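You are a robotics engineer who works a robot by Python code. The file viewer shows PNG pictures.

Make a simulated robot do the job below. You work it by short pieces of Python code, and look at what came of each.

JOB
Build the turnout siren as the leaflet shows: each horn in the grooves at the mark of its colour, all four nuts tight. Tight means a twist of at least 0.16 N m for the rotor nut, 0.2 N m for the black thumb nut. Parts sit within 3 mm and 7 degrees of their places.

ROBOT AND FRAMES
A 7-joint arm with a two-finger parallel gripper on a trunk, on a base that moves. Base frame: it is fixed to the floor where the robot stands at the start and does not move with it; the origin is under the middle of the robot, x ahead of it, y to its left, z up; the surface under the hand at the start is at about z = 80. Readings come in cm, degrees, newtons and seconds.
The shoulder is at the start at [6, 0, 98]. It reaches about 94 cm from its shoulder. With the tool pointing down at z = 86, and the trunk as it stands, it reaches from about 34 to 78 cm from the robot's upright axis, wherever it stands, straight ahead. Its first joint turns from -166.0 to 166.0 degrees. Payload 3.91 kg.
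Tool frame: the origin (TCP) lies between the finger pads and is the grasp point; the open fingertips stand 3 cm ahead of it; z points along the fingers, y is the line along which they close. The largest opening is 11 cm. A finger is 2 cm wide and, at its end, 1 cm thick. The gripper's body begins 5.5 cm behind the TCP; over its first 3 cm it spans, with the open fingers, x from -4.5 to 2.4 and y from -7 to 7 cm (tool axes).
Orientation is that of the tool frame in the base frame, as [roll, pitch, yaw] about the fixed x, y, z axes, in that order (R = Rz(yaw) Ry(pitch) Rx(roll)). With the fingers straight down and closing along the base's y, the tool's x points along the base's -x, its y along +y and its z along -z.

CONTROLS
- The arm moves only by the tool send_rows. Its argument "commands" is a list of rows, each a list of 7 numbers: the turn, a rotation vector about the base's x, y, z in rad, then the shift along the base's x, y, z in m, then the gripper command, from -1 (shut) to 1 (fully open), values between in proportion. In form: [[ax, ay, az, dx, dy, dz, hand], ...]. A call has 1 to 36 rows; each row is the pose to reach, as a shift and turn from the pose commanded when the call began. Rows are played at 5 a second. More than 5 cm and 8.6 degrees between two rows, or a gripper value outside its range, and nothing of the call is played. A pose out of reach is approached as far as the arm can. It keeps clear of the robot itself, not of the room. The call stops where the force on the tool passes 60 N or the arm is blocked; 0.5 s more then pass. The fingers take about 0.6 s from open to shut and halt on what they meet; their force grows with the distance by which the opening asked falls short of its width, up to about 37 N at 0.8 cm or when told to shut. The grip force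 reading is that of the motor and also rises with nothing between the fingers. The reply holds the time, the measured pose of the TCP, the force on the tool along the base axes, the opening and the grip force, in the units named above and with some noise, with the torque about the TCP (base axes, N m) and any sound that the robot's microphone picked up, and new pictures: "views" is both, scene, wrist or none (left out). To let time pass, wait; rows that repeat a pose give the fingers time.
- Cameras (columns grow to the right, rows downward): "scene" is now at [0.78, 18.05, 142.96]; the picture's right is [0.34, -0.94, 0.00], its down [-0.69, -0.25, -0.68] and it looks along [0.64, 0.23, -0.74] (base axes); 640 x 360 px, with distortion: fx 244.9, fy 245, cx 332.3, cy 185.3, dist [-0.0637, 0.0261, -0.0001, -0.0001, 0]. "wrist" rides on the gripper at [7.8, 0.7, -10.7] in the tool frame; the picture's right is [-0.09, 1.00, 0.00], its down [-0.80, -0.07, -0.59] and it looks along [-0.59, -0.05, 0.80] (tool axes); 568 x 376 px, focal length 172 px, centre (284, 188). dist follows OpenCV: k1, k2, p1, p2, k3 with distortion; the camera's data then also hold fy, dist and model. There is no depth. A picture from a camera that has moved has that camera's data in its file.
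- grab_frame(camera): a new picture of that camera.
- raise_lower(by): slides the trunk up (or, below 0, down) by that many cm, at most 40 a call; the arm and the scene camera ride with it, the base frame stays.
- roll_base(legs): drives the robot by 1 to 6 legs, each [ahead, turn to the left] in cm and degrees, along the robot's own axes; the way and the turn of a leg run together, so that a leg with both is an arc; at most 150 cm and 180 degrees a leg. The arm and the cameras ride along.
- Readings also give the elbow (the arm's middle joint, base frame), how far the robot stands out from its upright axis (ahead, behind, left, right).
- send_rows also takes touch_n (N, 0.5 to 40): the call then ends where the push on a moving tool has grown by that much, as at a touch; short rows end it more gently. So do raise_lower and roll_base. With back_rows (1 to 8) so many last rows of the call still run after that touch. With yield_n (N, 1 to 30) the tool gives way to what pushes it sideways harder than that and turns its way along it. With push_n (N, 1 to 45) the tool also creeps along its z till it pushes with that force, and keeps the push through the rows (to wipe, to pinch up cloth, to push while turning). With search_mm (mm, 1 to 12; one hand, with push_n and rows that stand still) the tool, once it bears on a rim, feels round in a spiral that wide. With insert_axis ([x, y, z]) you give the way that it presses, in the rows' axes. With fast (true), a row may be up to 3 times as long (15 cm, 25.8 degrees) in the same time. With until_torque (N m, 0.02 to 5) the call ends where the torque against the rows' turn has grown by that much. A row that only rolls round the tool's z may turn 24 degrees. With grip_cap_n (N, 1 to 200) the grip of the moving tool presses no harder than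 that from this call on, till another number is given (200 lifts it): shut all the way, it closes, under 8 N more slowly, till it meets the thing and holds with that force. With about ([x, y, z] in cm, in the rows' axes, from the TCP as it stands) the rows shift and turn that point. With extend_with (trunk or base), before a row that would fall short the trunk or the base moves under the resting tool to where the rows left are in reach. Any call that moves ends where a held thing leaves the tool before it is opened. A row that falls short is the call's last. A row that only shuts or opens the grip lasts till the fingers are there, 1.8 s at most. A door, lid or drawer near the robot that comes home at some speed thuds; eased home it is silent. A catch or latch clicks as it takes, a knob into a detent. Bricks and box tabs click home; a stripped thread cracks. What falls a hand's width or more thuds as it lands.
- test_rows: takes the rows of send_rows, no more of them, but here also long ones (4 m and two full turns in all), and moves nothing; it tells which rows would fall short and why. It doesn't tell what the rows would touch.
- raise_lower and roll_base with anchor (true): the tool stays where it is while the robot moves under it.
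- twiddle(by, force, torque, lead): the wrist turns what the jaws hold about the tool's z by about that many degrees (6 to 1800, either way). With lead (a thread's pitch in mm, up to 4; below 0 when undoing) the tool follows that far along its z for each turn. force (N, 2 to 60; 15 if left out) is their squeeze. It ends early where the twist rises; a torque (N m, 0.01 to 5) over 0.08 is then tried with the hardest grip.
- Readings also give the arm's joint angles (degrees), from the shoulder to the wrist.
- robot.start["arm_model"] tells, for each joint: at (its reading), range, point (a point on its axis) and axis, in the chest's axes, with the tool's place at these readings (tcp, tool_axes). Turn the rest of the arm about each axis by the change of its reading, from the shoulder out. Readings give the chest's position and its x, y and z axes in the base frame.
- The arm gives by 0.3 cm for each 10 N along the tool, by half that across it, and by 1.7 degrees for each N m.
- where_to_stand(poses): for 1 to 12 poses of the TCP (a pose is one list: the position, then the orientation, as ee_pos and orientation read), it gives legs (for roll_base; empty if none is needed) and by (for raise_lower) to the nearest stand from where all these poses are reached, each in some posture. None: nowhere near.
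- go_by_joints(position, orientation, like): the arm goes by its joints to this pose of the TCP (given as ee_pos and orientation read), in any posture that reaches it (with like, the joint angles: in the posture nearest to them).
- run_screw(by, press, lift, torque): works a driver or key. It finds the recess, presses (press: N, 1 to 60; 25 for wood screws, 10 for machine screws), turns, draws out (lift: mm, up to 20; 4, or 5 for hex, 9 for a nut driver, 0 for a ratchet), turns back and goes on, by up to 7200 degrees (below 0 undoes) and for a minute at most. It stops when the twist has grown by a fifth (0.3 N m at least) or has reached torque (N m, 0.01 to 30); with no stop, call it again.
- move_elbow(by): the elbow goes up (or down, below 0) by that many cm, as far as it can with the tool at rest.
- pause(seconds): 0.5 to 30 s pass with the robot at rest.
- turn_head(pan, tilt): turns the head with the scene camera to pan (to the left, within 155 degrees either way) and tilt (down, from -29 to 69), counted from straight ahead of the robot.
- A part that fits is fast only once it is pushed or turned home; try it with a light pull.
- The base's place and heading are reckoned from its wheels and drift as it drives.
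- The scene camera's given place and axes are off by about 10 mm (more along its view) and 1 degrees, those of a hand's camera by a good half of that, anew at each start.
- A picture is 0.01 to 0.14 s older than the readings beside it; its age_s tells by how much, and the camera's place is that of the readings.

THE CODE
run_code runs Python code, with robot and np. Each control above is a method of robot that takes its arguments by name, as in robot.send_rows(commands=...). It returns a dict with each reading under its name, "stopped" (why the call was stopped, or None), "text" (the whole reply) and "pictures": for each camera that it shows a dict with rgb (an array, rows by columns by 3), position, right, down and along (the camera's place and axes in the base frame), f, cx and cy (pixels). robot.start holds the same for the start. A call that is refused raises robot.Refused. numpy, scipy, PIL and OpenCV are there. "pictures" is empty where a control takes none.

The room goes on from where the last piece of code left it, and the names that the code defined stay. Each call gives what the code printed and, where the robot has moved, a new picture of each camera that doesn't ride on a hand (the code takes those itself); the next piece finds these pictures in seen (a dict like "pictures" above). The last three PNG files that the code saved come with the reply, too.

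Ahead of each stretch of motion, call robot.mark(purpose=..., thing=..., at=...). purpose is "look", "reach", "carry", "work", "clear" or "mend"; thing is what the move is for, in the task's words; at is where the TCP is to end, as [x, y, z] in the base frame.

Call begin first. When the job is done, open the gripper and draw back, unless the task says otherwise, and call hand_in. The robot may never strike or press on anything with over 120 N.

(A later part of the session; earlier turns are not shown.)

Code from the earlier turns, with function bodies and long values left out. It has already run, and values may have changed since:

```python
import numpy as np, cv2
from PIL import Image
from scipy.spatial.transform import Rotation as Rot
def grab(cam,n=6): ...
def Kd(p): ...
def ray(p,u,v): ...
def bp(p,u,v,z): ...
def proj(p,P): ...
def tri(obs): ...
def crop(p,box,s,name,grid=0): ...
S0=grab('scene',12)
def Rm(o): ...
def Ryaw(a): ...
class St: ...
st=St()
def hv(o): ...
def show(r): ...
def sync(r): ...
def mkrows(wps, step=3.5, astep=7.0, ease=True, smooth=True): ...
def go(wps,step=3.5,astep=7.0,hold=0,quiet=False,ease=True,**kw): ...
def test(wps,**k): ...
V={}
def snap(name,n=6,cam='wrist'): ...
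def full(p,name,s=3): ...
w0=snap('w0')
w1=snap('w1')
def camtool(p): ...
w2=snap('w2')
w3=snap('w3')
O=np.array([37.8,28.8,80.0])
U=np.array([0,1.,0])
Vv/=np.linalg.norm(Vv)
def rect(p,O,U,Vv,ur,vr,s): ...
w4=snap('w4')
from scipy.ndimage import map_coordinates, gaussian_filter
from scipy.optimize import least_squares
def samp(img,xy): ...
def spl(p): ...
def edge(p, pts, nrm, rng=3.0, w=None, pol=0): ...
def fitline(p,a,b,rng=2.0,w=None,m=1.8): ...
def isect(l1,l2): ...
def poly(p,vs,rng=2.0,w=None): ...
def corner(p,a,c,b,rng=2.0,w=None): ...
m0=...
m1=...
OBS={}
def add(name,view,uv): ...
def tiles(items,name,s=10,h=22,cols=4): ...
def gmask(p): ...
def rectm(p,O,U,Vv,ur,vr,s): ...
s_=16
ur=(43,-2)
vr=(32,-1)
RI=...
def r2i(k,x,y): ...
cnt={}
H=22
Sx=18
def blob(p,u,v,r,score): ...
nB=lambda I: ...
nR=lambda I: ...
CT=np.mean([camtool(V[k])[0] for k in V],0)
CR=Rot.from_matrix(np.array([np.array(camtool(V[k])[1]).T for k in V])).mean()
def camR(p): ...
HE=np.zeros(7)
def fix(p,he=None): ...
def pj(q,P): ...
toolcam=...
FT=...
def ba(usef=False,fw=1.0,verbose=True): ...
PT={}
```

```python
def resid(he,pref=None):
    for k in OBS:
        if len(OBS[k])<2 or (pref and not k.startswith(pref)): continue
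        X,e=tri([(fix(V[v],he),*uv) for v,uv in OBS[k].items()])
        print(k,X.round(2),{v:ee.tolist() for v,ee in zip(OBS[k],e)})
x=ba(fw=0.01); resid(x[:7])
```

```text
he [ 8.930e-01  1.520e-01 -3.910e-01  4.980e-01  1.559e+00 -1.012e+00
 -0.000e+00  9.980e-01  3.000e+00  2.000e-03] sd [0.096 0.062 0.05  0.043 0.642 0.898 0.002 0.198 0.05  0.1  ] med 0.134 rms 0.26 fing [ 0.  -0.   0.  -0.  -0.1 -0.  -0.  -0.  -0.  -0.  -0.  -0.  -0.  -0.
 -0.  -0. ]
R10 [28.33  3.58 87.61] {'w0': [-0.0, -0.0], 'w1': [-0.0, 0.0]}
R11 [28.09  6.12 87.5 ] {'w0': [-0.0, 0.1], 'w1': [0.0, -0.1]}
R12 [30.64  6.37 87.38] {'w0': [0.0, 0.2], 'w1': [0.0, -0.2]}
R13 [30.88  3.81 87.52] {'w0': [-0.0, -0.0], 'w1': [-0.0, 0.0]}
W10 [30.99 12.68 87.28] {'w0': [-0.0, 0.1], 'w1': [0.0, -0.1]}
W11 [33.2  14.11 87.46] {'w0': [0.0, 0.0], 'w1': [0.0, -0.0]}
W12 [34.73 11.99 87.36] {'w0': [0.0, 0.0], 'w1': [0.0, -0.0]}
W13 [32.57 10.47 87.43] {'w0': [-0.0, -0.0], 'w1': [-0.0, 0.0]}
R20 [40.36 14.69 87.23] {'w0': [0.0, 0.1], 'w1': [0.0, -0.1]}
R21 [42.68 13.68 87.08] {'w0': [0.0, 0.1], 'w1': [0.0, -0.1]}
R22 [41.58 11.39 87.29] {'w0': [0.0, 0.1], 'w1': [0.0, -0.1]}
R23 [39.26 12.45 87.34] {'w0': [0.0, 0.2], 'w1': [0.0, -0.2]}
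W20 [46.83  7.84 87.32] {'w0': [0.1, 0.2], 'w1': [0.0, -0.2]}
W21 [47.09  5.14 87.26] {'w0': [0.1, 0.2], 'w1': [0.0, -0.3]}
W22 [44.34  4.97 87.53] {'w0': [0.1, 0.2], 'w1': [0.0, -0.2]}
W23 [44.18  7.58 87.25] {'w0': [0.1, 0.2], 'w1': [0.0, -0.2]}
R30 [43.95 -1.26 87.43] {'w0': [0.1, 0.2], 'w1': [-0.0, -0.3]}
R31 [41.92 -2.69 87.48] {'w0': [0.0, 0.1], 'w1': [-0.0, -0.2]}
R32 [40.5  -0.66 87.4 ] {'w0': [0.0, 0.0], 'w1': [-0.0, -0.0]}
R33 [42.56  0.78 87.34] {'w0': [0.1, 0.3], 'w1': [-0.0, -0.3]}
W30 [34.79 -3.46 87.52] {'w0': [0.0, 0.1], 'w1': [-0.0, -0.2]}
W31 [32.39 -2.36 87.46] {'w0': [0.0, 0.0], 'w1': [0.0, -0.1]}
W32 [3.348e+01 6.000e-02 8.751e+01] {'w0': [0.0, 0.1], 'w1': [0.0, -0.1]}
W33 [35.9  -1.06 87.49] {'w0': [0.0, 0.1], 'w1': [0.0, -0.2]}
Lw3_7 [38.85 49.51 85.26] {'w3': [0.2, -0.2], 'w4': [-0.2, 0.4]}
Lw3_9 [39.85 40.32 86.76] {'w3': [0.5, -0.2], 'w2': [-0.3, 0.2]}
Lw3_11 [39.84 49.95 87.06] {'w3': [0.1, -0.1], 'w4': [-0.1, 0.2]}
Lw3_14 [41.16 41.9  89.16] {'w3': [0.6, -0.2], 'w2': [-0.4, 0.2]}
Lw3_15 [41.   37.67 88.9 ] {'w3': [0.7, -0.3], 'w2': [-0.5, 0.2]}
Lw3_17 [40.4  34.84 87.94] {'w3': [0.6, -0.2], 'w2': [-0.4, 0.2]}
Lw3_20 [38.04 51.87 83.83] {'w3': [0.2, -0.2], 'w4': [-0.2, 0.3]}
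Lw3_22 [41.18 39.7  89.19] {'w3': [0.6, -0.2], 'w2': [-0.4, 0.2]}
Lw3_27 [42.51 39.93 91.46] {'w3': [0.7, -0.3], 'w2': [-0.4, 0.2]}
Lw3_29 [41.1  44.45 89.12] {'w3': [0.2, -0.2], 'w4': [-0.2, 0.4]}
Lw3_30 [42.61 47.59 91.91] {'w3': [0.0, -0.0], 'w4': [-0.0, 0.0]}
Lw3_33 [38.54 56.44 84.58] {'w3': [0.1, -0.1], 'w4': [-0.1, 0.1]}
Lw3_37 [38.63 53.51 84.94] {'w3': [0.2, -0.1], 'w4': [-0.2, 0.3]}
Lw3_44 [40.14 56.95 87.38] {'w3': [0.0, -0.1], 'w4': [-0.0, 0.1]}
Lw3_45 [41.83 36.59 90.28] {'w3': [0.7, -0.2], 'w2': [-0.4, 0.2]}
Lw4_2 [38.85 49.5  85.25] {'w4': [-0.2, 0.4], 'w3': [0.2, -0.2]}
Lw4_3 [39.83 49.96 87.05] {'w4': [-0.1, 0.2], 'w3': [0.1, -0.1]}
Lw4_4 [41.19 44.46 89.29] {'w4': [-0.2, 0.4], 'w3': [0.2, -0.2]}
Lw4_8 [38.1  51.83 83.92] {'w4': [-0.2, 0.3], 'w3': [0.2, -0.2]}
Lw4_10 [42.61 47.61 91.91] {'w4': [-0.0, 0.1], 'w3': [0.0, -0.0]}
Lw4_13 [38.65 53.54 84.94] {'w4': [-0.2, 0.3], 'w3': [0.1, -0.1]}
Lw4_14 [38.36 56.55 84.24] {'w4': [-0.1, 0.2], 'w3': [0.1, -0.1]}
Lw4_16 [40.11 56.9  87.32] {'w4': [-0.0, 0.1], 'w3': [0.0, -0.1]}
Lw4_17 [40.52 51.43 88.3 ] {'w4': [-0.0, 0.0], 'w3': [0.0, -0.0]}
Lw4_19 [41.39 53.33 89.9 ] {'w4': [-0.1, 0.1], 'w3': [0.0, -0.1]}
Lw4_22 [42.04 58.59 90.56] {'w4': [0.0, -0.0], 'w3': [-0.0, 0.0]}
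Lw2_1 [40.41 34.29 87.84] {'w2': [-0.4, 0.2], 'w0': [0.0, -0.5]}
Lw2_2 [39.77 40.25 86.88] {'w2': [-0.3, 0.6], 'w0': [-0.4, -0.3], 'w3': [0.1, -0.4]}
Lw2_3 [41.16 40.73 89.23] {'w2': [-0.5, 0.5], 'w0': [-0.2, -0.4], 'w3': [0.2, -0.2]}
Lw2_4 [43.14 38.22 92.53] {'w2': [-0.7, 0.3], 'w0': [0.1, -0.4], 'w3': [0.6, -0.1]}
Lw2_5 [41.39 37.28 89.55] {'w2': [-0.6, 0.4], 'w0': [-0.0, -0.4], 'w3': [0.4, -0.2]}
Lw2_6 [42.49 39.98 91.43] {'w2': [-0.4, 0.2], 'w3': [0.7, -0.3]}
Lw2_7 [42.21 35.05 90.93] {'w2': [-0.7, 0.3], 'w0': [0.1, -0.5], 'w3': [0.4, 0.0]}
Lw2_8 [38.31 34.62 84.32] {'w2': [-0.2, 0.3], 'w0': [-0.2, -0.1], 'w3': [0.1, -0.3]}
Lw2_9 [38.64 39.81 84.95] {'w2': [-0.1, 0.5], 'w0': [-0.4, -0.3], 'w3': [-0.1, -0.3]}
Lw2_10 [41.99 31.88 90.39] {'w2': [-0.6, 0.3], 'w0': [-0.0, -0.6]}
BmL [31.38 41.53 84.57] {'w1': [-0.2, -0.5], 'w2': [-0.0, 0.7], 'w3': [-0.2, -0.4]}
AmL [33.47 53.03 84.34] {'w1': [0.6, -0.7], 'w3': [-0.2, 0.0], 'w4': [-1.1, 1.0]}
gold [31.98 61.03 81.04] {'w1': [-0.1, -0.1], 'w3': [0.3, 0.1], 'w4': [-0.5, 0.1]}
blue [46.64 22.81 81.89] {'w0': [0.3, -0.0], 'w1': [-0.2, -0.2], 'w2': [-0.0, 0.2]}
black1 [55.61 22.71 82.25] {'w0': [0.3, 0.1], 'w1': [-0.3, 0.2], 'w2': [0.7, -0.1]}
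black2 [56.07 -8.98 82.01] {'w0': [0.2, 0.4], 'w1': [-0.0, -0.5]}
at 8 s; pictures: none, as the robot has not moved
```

```python
for k in V:
    p=V[k]; c,R=p['cmd']; print(k,'cam in cmd frame',R.inv().apply(p['position']-c).round(3),np.degrees((Rot.from_matrix(camR(p))*(R*CR).inv()).as_rotvec()).round(2),'reading-cmd',(p['ee']-c).round(2))
DV={}
def pert(q,d):
    q=dict(q); R=Rot.from_rotvec(np.radians(d[:3])).as_matrix(); q['position']=q['position']+d[3:]
    q['right'],q['down'],q['along']=R@q['right'],R@q['down'],R@q['along']; return q
def ba2(usef=False,fw=1.0,sp=.07,sa=.1,verbose=True,sig=.15):
    names=[k for k in OBS if len(OBS[k])>1]; views=sorted({v for k in names for v in OBS[k]})
    vi=np.array([views.index(v) for k in names for v in OBS[k]]); ki=np.array([i for i,k in enumerate(names) for v in OBS[k]]); UV=np.array([uv for k in names for uv in OBS[k].values()])
    def res(x):
        he=x[:7]; C=[pert(fix(V[v],he),x[10+6*i:16+6*i]) for i,v in enumerate(views)]
        o=np.array([c['position'] for c in C])[vi]; R=np.array([[c['right'],c['down'],c['along']] for c in C])[vi]; f=C[0]['f']
        r=np.einsum('ni,nij->nj',np.c_[(UV-[284,188])/f,np.ones(len(UV))],R); r/=np.linalg.norm(r,axis=1)[:,None]
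        M=np.eye(3)-r[:,:,None]*r[:,None,:]; w=np.ones(len(UV))
        for it in range(2):
            A=np.zeros((len(names),3,3));b=np.zeros((len(names),3)); np.add.at(A,ki,M*w[:,None,None]); np.add.at(b,ki,np.einsum('nij,nj->ni',M,o)*w[:,None])
            X=np.linalg.solve(A,b[...,None])[...,0]; D=np.einsum('nij,nj->ni',R,X[ki]-o); w=1/D[:,2]**2
        for k,xx in zip(names,X): PT[k]=xx
        out=list((D[:,:2]/D[:,2:]*f+[284,188]-UV).ravel()); n=len(out)
        tc=fix(toolcam,he)
        for oo,sy,sx,uv in FT: out+=list(fw*0.5*(pj(tc,[sx*x[7],sy*(oo/2+x[9]),x[8]])[0]-uv))
        out+=list(he[:3]/0.5*sig)+list(he[3:6]/0.45*sig)+[he[6]*(0.1 if usef else 100),(x[7]-1)/.2*sig,(x[8]-3)/.05*sig,x[9]/.1*sig]
        out+=list((x[10:].reshape(-1,6)/([sa]*3+[sp]*3)*sig).ravel())
        res.n=n
        return np.array(out)
    s=least_squares(res,np.r_[HE,1,3,0,np.zeros(6*len(views))],loss='soft_l1',f_scale=.3,x_scale=.1); r=res(s.x); n=res.n
    sd=np.sqrt(np.diag(np.linalg.inv(s.jac.T@s.jac)))*sig
    for i,v in enumerate(views): DV[v]=s.x[10+6*i:16+6*i]
    if verbose:
        print('he',s.x[:10].round(3),'\n sd',sd[:10].round(3),'med',np.median(np.abs(r[:n])).round(3),'rms',r[:n].std().round(3),'fing',(r[n:n+16]*2/fw).round(1)); print(dict(zip(views,s.x[10:].reshape(-1,6).round(2).tolist())))
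        print('cam in tool',fix(toolcam,s.x[:7])['position'].round(2))
    return s.x
np.set_printoptions(suppress=True,linewidth=170)
x=ba2(fw=.01);x=ba2(True);x=ba2()
for k in ['gold','blue','black1','black2','BmL','AmL','R10','R11','R12','W20','W33','R30']: print(k,PT[k].round(2))
```

```text
w0 cam in cmd frame [  7.72   0.86 -10.71] [-0.03  0.1   0.03] reading-cmd [0. 0. 0.]
w1 cam in cmd frame [  7.63    0.964 -10.51 ] [-0.27  0.09  0.26] reading-cmd [-0.14  0.1  -0.18]
w2 cam in cmd frame [  7.739   0.758 -10.62 ] [-0.02 -0.09 -0.14] reading-cmd [0.03 0.1  0.13]
w3 cam in cmd frame [  7.689   0.645 -10.68 ] [-0.12 -0.22 -0.3 ] reading-cmd [ 0.16  0.06 -0.06]
w4 cam in cmd frame [  7.752   0.843 -10.62 ] [-0.17  0.13 -0.06] reading-cmd [ 0.07  0.11 -0.04]
he [-0.     0.549 -0.431  0.153  0.24   0.142 -0.     0.998  3.     0.001] 
 sd [0.146 0.151 0.163 0.153 0.289 0.374 0.001 0.196 0.05  0.099] med 0.023 rms 0.068 fing [-2.6  1.1 -1.7  2.3 -3.1  1.8 -3.3  3.3 -2.   1.3 -4.   1.7 -2.8  2.9 -1.2  2.5]
{'w0': [0.03, -0.02, -0.01, 0.02, 0.0, 0.01], 'w1': [-0.08, 0.01, -0.04, -0.04, -0.02, -0.05], 'w2': [0.04, -0.0, 0.01, 0.01, 0.03, 0.06], 'w3': [-0.04, 0.07, 0.01, -0.05, -0.04, -0.02], 'w4': [0.02, -0.03, 0.06, 0.05, 0.02, 0.0]}
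cam in tool [  7.49   0.92 -10.67]
he [ 0.083  0.488 -0.216 -0.066  0.48   0.015 -0.192  0.932  3.003  0.108] 
 sd [0.135 0.144 0.084 0.044 0.05  0.138 0.452 0.012 0.05  0.031] med 0.025 rms 0.069 fing [-0.2 -0.1  0.  -0.2  0.1  0.  -0.1  0.2 -0.1  0.  -0.4  0.1  0.6 -0.   0.3 -0.1]
{'w0': [0.01, -0.04, 0.0, 0.04, 0.01, -0.0], 'w1': [-0.07, 0.02, -0.05, -0.07, -0.0, -0.05], 'w2': [0.02, 0.03, 0.01, -0.02, -0.01, 0.06], 'w3': [-0.04, 0.06, 0.02, -0.04, -0.05, -0.02], 'w4': [0.02, -0.05, 0.08, 0.09, 0.05, 0.02]}
cam in tool [  7.39   0.69 -10.92]
he [ 0.082  0.518 -0.215 -0.076  0.481 -0.021 -0.     0.933  3.003  0.109] 
 sd [0.135 0.125 0.084 0.039 0.05  0.109 0.001 0.012 0.05  0.03 ] med 0.025 rms 0.069 fing [-0.2 -0.1  0.  -0.2  0.1  0.  -0.2  0.2 -0.1  0.  -0.4  0.1  0.6 -0.   0.3 -0.1]
{'w0': [0.01, -0.03, -0.0, 0.04, 0.01, -0.01], 'w1': [-0.06, 0.02, -0.04, -0.07, -0.01, -0.05], 'w2': [0.02, 0.02, 0.01, -0.01, -0.01, 0.07], 'w3': [-0.04, 0.06, 0.02, -0.03, -0.05, -0.02], 'w4': [0.02, -0.05, 0.08, 0.09, 0.05, 0.01]}
cam in tool [  7.41   0.69 -10.95]
gold [32.3  60.89 80.14]
blue [47.14 22.91 80.13]
black1 [56.25 22.83 80.56]
black2 [56.68 -9.35 80.24]
BmL [31.67 41.58 83.26]
AmL [33.74 52.95 83.28]
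R10 [28.54  3.26 86.03]
R11 [28.3   5.81 85.95]
R12 [30.86  6.06 85.87]
W20 [47.07  7.56 86.02]
W33 [36.14 -1.37 85.92]
R30 [44.23 -1.56 85.92]
at 8 s; pictures: none, as the robot has not moved
```

```python
HE=x[:7].copy(); HE[6]=0
TC=fix(toolcam)
def C(v): return pert(fix(V[v]),DV.get(v,np.zeros(6)))
mk=np.array([[PT[k+str(i)] for i in range(4)] for k in('R1','W1','R2','W2','R3','W3')]); mc=mk.mean(1); SC=mc.mean(0)
print(SC.round(3)); 
for k,m,c in zip(('R1','W1','R2','W2','R3','W3'),mk,mc):
    d=c-SC; print(k,np.hypot(*d[:2]).round(2),np.degrees(np.arctan2(d[1],d[0])).round(2),c[2].round(2),np.linalg.norm(m-np.roll(m,1,0),axis=1).round(2))
def circ(c,r,n=60,R=None):
    t=np.linspace(0,2*np.pi,n,endpoint=False); P=np.c_[r*np.cos(t),r*np.sin(t),0*t]
    return np.array(c)+(P if R is None else R.apply(P))
def cyl_outline(q,c,r,h,n=48,R=None):
    # silhouette of an upright cylinder, bottom centre c; returns 2D points, outward normals
    t=np.linspace(0,2*np.pi,n,endpoint=False); N=np.c_[np.cos(t),np.sin(t)]
    up=np.array([0,0,h]) if R is None else R.apply([0,0,h])
    A=pj(q,np.vstack([circ(c,r,180,R),circ(np.array(c)+up,r,180,R)])); k=np.argmax(A@N.T,0)
    return A[k],N
def fitmodel(model,x0,views,prior=None,rng=(4,2.5,1.5,1.2),w=None,pol=0,thr=8,verbose=True,cams=None):
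    # model(x,q,view)-> list of (pts,normals[,w,pol])
    x=np.array(x0,float); x0=x.copy(); cams=cams or {v:C(v) for v in views}
    for rg in rng:
        T=[]
        for v in views:
            gm=gmask(V[v]) if V[v].get('mask') is None else V[v]['mask']
            for m in model(x,cams[v],v):
                pts,N=m[:2]; ww,pp=(m[2],m[3]) if len(m)>2 else (w,pol)
                o,g=edge(V[v],pts,N,rg,ww,pp); ii=np.clip(pts.round().astype(int),0,[567,375])
                ok=(g>thr)&(gm[ii[:,1],ii[:,0]]==0)&(pts[:,0]>2)&(pts[:,0]<565)&(pts[:,1]>2)
                T.append((pts+o[:,None]*N,N,ok*np.sqrt(np.minimum(g,4*thr).clip(0)/(4*thr))))
        def res(x):
            M=[m for v in views for m in model(x,cams[v],v)]
            out=[((m[0]-t[0])*t[1]).sum(1)*t[2] for m,t in zip(M,T)]
            if prior is not None: out.append((x-x0)/np.array(prior)*.3)
            return np.concatenate(out)
        s=least_squares(res,x,loss='cauchy',f_scale=.35,x_scale=.1,diff_step=None); x=s.x
    r=res(x); wts=np.concatenate([t[2] for t in T]); rr=r[:len(wts)][wts>0]
    try: sd=np.sqrt(np.diag(np.linalg.inv(s.jac.T@s.jac)))*.3
    except Exception: sd=x*np.nan
    if verbose: print('fit',x.round(3),'\n  sd',sd.round(3),'n',len(rr),'med',np.median(np.abs(rr)).round(2))
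    fitmodel.last={v:np.vstack([m[0] for m in model(x,cams[v],v)]) for v in views}
    return x
def showfit(name='a.png',s=10,h=22,cols=4):
    tiles([(V[v],(P.min(0)+P.max(0))/2,P) for v,P in fitmodel.last.items()],name,s,h,cols)
def ring_pts(q,c,r,n=40,R=None):
    P=pj(q,circ(c,r,n,R)); T=np.roll(P,-1,0)-np.roll(P,1,0); N=np.c_[T[:,1],-T[:,0]]; N/=np.linalg.norm(N,axis=1)[:,None]
    N*=np.sign(((P-P.mean(0))*N).sum(1))[:,None]; return P,N
g=fitmodel(lambda x,q,v:[cyl_outline(q,x[:3],x[3],x[4])],[32.3,60.9,79.8,1.0,.7],['w1','w3','w4'],prior=[1,1,1,1,1],w=[0,0,1],pol=1); showfit()
b=fitmodel(lambda x,q,v:[cyl_outline(q,x[:3],x[3],x[4])],[47.14,22.9,79.8,1.1,.7],['w0','w1','w2'],prior=[1,1,1,1,1],w=[1,0,0],pol=1)
b=fitmodel(lambda x,q,v:[cyl_outline(q,x[:3],x[3],x[4])],[56.25,22.8,79.8,1.3,1.1],['w0','w1','w2'],prior=[1,1,1,1,1],w=[1,0,0],pol=1)
crop(w0,(280,0,430,145),8,'b.png',10); crop(w1,(185,10,325,160),8,'c.png',10)
```

```text
[37.785  5.373 85.942]
R1 8.12 -174.96 85.96 [2.56 2.56 2.58 2.58]
W1 8.13 125.29 85.97 [2.73 2.64 2.62 2.64]
R2 8.13 65.25 85.95 [2.5  2.54 2.54 2.55]
W2 8.1 5.12 85.99 [2.67 2.72 2.79 2.63]
R3 8.14 -54.6 85.89 [2.49 2.5  2.5  2.52]
W3 8.14 -114.76 85.89 [2.66 2.65 2.66 2.67]
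fit [32.284 60.856 79.925  1.1    0.576] 
  sd [0.009 0.015 0.034 0.01  0.045] n 143 med 0.11
fit [47.147 22.901 79.883  1.171  0.617] 
  sd [0.014 0.011 0.038 0.013 0.065] n 140 med 0.07
fit [56.227 22.794 80.276  1.259  0.852] 
  sd [0.021 0.01  0.041 0.013 0.056] n 144 med 0.11
at 8 s; pictures: a.png, b.png, c.png
```

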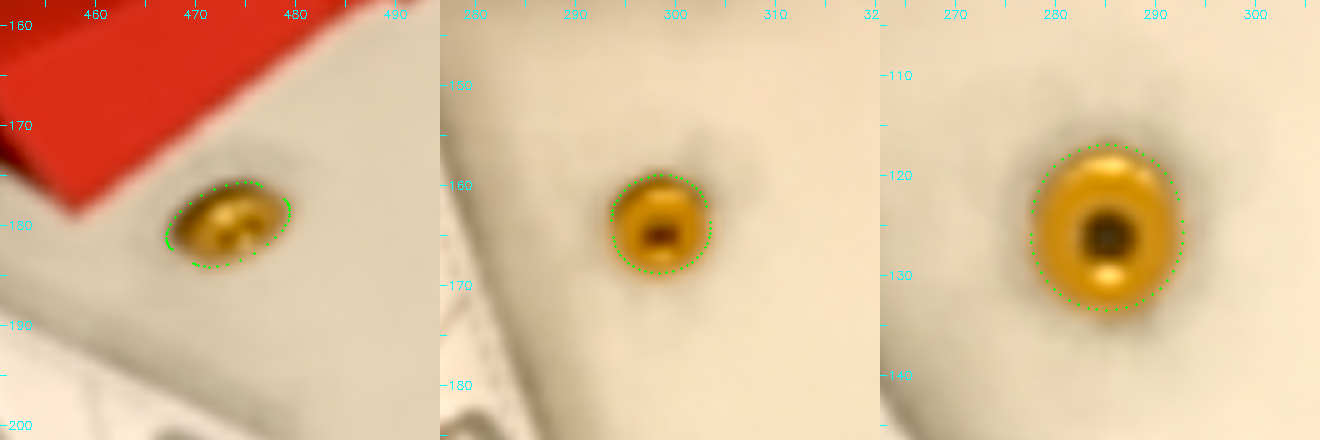

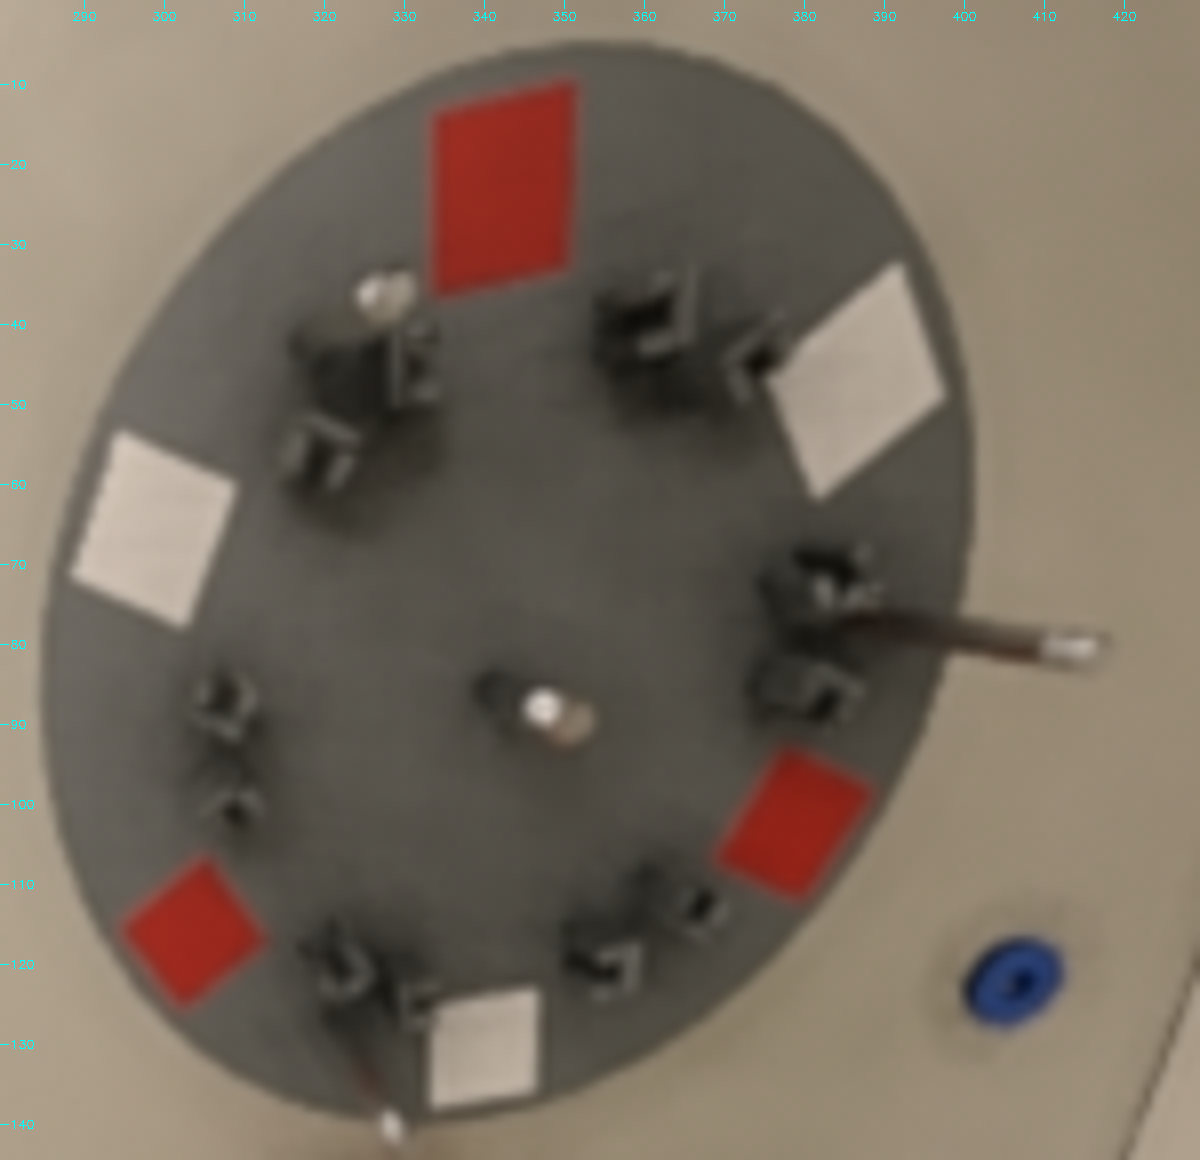

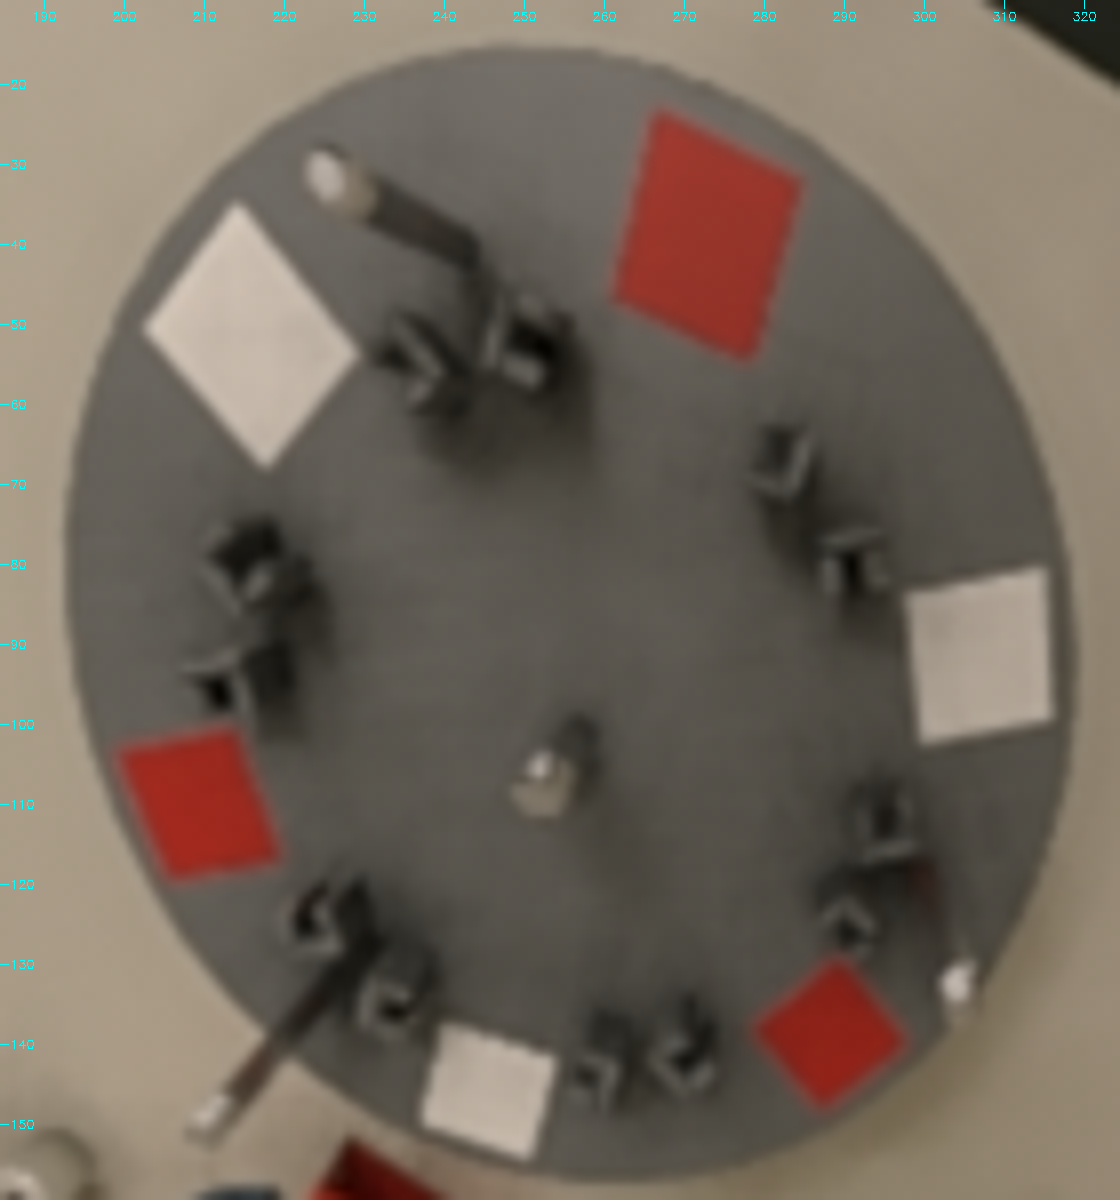

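```python
def pol(X): d=np.array(X)-SC; return np.hypot(*d[:2]).round(2),np.degrees(np.arctan2(d[1],d[0])).round(1),X[2].round(2)
for nm,a,b in [('spindle',(351,90),(252.3,108.3)),('s1',(329,36),(225.5,31)),('s2',(415.5,80.7),(304.8,135)),('s3',(329.5,143),(209.7,150)),('postR1a',(361.5,38.5),(282.5,67)),('postR1b',(331,45),(251,53)),('postR3a',(308.5,101),(211.5,96))]:
    X,e=tri([(C('w0'),*a),(C('w1'),*b)]); print(nm,X.round(2),pol(X),e)
print('base R',fitmodel(lambda x,q,v:[ring_pts(q,[x[0],x[1],x[2]],x[3],90)],[37.8,5.4,85.94,10.4],['w0','w1'],prior=[1,1,1,1]))
test([([32.29,60.86,86],Ryaw(50),4.0),([32.29,60.86,82.7],None,4.0)])
r=go([([32.29,60.86,85.2],Ryaw(50),4.0)])
w5=snap('w5'); full(w5,'a.png')
```

```text
spindle [37.77  5.43 91.38] (np.float64(0.05), np.float64(100.8), np.float64(91.38)) [array([-0.1, -0.5]), array([-0.1,  0.6])]
s1 [31.53  1.   94.49] (np.float64(7.64), np.float64(-145.1), np.float64(94.49)) [array([-0. , -0.3]), array([-0. ,  0.4])]
s2 [37.02 12.91 94.34] (np.float64(7.58), np.float64(95.8), np.float64(94.34)) [array([0. , 0.2]), array([ 0. , -0.2])]
s3 [44.75  2.08 94.26] (np.float64(7.7), np.float64(-25.3), np.float64(94.26)) [array([-0.2, -0.6]), array([-0. ,  0.8])]
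postR1a [31.79  7.14 87.96] (np.float64(6.25), np.float64(163.6), np.float64(87.96)) [array([0. , 0.4]), array([ 0.1, -0.4])]
postR1b [32.2   2.75 87.91] (np.float64(6.17), np.float64(-154.9), np.float64(87.91)) [array([0.1, 0.5]), array([ 0.1, -0.6])]
postR3a [39.36 -0.67 88.68] (np.float64(6.24), np.float64(-75.4), np.float64(88.68)) [array([0. , 0.2]), array([-0. , -0.2])]
fit [37.79   5.383 85.809 10.018] 
  sd [0.008 0.007 0.033 0.012] n 174 med 0.06
base R [37.79003921  5.38313849 85.80932454 10.01761409]
5 every row is in reach
t 9.3 stop: None | pos [32.2, 60.97, 85.2] ori [-179.8, 0.0, -129.8] F [0.1, 0.8, -0.1] T [0.01, -0.01, 0.01] open 4.05 ff 0.1 q [-57.8, 55.5, 18.4, 60.7, -16.6, 66.1, 25.2]
    ["joints allow a turn about the tool's z of: [170.0, -210.0]"]
    cmd [32.29 60.86 85.2 ] err [-0.09  0.11  0.  ] [-0.13 -0.15  0.2 ]
at 9 s; pictures: scene, a.png
```

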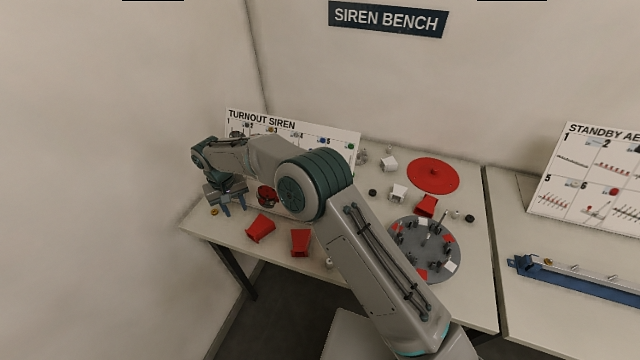

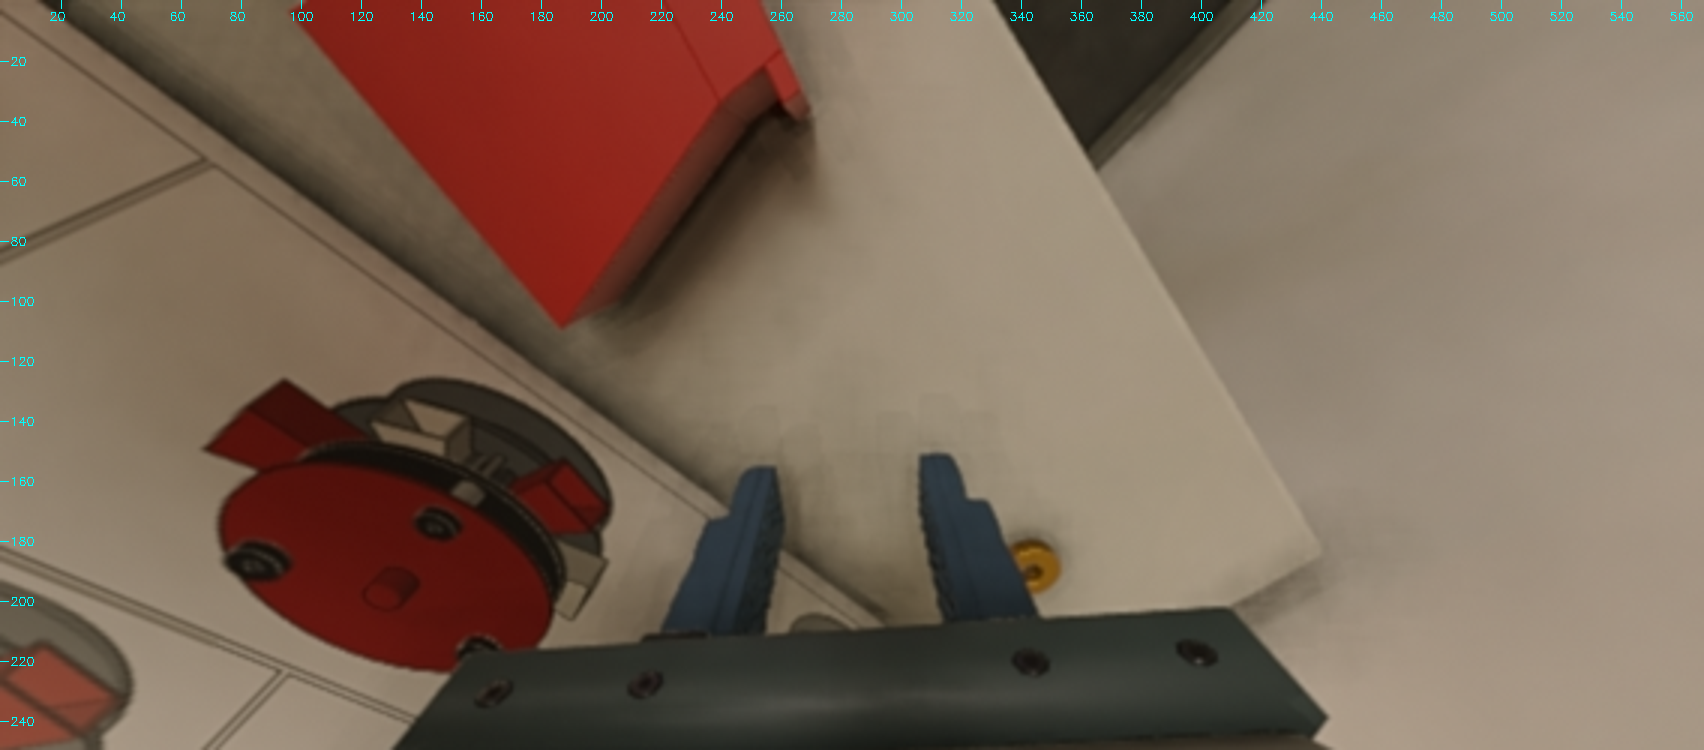

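```python
S1=snap('s1',8,'scene'); 
a=np.vstack([S0['rgb'][150:290,170:400],S1['rgb'][150:290,170:400]]); Image.fromarray(a).resize((230*5,280*5),Image.BICUBIC).save('a.png')
w5b=snap('w5b'); print(np.abs(w5b['f32']-w5['f32']).mean(),w5b['position'],w5['position'])
print(bp(C('w5'),344,188,80.2))
tiles([(w5,(343,188),[]),(w5b,(343,188),[])],'b.png')
print(st.last['text'])
```

```text
0.5721925 [26.69 55.48 95.87] [26.69 55.48 95.87]
[30.30553584 69.01856943 80.2       ]
time: 9.3
ee_pos: [32.2, 60.97, 85.2]
orientation: [-179.8, 0.0, -129.8]
wrist_force: [0.1, 0.8, -0.1]
wrist_torque: [0.01, -0.01, 0.01]
opening: 4.05
finger_force: 0.1
joint angles: [-57.8, 55.5, 18.4, 60.7, -16.6, 66.1, 25.2]
elbow: [22.8, 28.68, 116.6]
joints allow a turn about the tool's z of: [170.0, -210.0]
trunk travel left (down, up): [-42.5, 18.5]
robot x, y, heading: [-0.06, 0.08, -0.2]
stands out: [38.1, 25.0, 66.4, 25.8]
chest position: [-0.02, -0.06, 97.98]
chest axes: [[1.0, 0.0, 0.0001], [0.0, 1.0, -0.0003], [-0.0001, 0.0003, 1.0]]
head pan, tilt: [19.8, 47.3]
at 9 s; pictures: a.png, b.png
```

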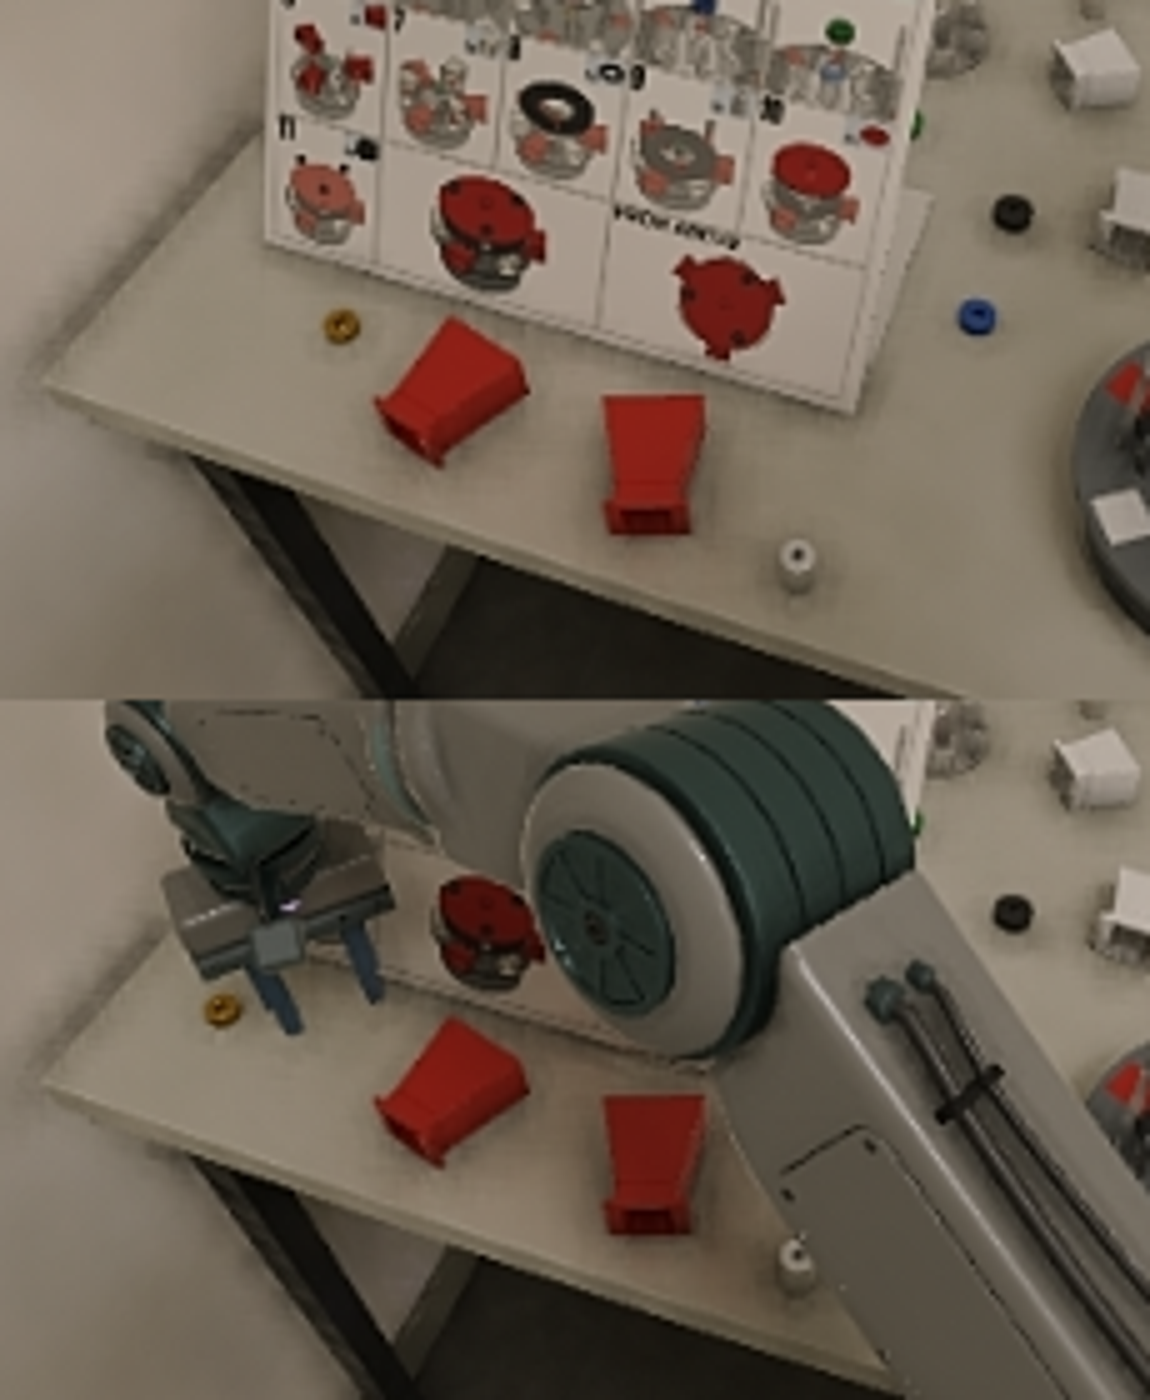

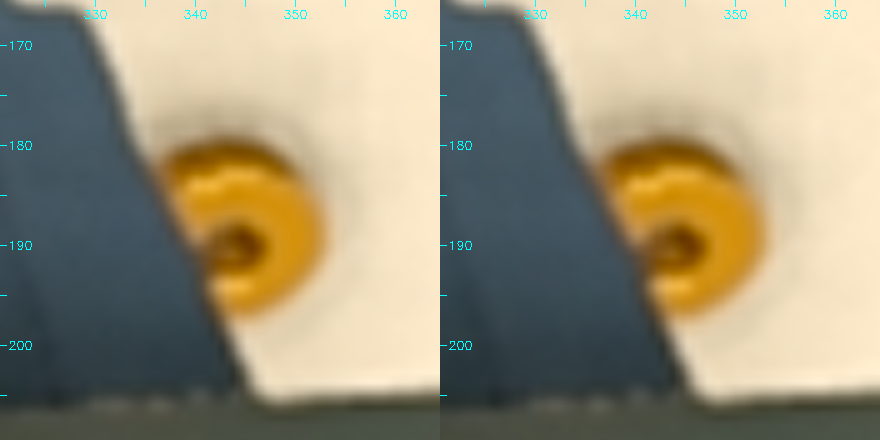

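```python
m=gmask(w5)*0; cv2.fillPoly(m,[np.array([(300,140),(330,160),(348,203),(300,210)])],1); m[202:]=1; w5['mask']=m
g2=fitmodel(lambda x,q,v:[cyl_outline(q,[x[0],x[1],79.92],1.1,.6)],[30.3,69.0],['w5'],prior=[1,1],w=[0,0,1],pol=1); showfit()
def Rt(a,t): return Ryaw(a)*Rot.from_euler('y',-t,degrees=True)   # lean: fingers point forward by t
print(Rt(0,10).apply([0,0,1]))
for t in (0,4,6,8,10):
    R=Rt(70,t); tip=np.r_[g2,79.95]; P=tip-R.apply([0,0,3])
    print(t,P.round(2)); test([(P+[0,0,2.5],R),(P,R)])
```

```text
fit [30.498 68.997] 
  sd [0.011 0.015] n 24 med 0.07
[ 0.17364818  0.         -0.98480775]
0 [30.5  69.   82.95]
5 every row is in reach
4 [30.43 68.8  82.94]
5 every row is in reach
6 [30.39 68.7  82.93]
5 every row is in reach
8 [30.36 68.6  82.92]
5 every row is in reach
10 [30.32 68.51 82.9 ]
5 every row is in reach
at 9 s; pictures: scene, a.png
```

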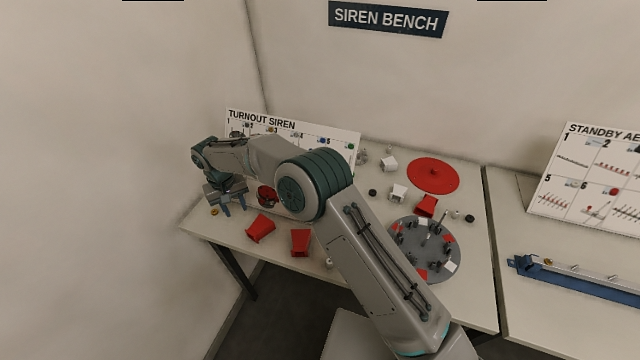

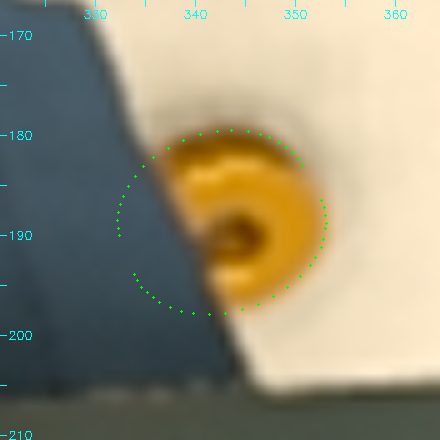

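```python
print('table corner',tri([(C('w4'),377.5,174),(C('w5'),440,183)]))
Rg=Rt(82,4); tip=np.r_[g2,80.0]; Pg=tip-Rg.apply([0,0,3])
robot.mark(purpose='reach',thing='gold collar',at=Pg.round(1).tolist())
r=go([(Pg+[0,0,1.6],Rg,4.0)])
w6=snap('w6'); full(w6,'a.png')
print(bp(C('w6'),283,150,80.2))
```

```text
table corner (array([22.22605685, 76.18509784, 80.11387   ]), [array([ 0.5, -0.2]), array([-0.8,  0.4])])
t 10.9 stop: None | pos [30.5, 68.8, 84.62] ori [-179.9, 4.2, -98.1] F [0.4, 0.6, -0.5] T [0.01, -0.02, 0.01] open 4.05 ff 0.1 q [-63.5, 69.1, 23.7, 34.6, -22.0, 74.8, -5.2]
    ["joints allow a turn about the tool's z of: [190.0, -170.0]"]
    cmd [30.47 68.79 84.59] err [0.03 0.01 0.03] [ 0.18 -0.13 -0.11]
[30.56941588 68.62891628 80.2       ]
at 11 s; pictures: scene, a.png
```

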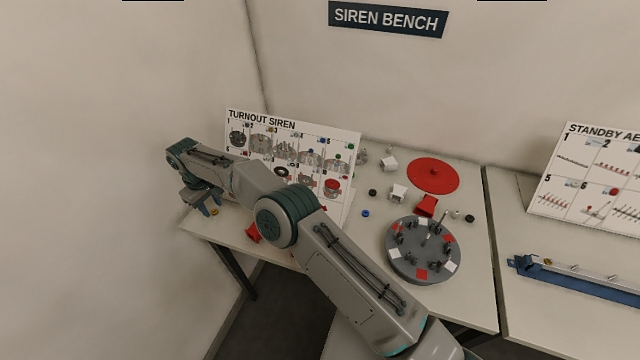

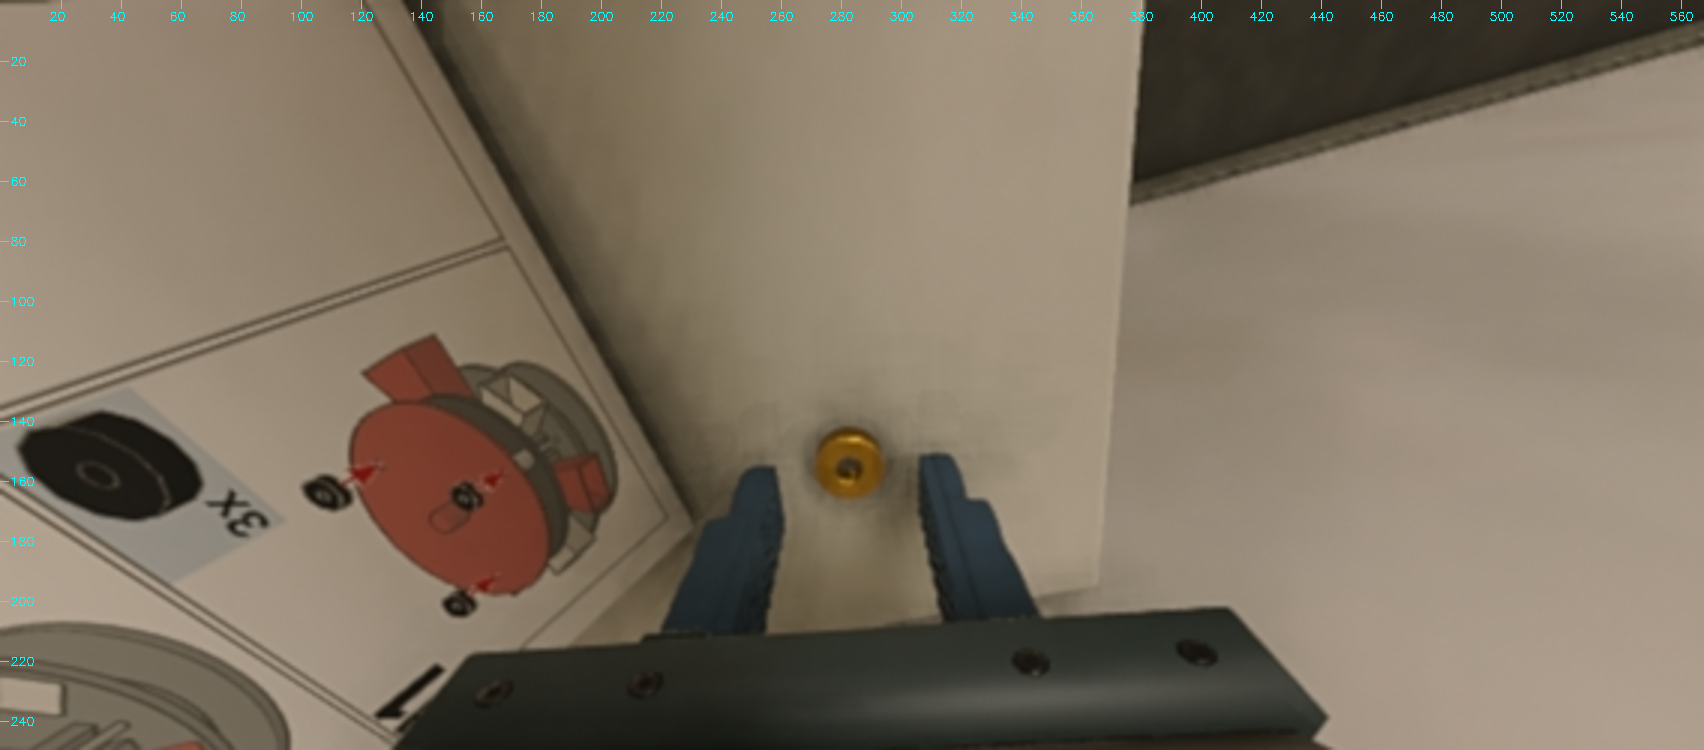

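```python
g3=fitmodel(lambda x,q,v:[cyl_outline(q,[x[0],x[1],79.92],x[2],.6)],[30.5,69.0,1.1],['w6'],prior=[1,1,.1],w=[0,0,1],pol=1); showfit()
Pg=np.r_[g3[:2],80.0]-Rg.apply([0,0,3])
r=go([(Pg+[0,0,0.5],),(Pg-[0,0,0.25],)],step=0.3,ease=False,touch_n=3)
w7=snap('w7'); tiles([(w7,(283,165),[])],'b.png',10,45)
```

```text
fit [30.711 69.039  1.108] 
  sd [0.009 0.009 0.007] n 48 med 0.12
t 13.0 stop: stopped in row 7: the force on the tool changed by as much as was asked; the commanded pose now lies on the row's line, as far along as the tool got | pos [30.8, 68.95, 83.09] ori [-179.9, 4.2, -98.2] F [-0.4, 0.0, 1.1] T [0.0, 0.02, -0.03] open 4.05 ff 0.0 q [-63.5, 70.4, 23.4, 34.4, -22.1, 73.6, -5.2]
    ["joints allow a turn about the tool's z of: [190.0, -170.0]", "stopped in row 7: the force on the tool changed by as much as was asked; the commanded pose now lies on the row's line, as far along as the tool got"]
    cmd [30.8  68.95 83.09] err [0. 0. 0.] [0. 0. 0.]
at 13 s; pictures: scene, a.png, b.png
```

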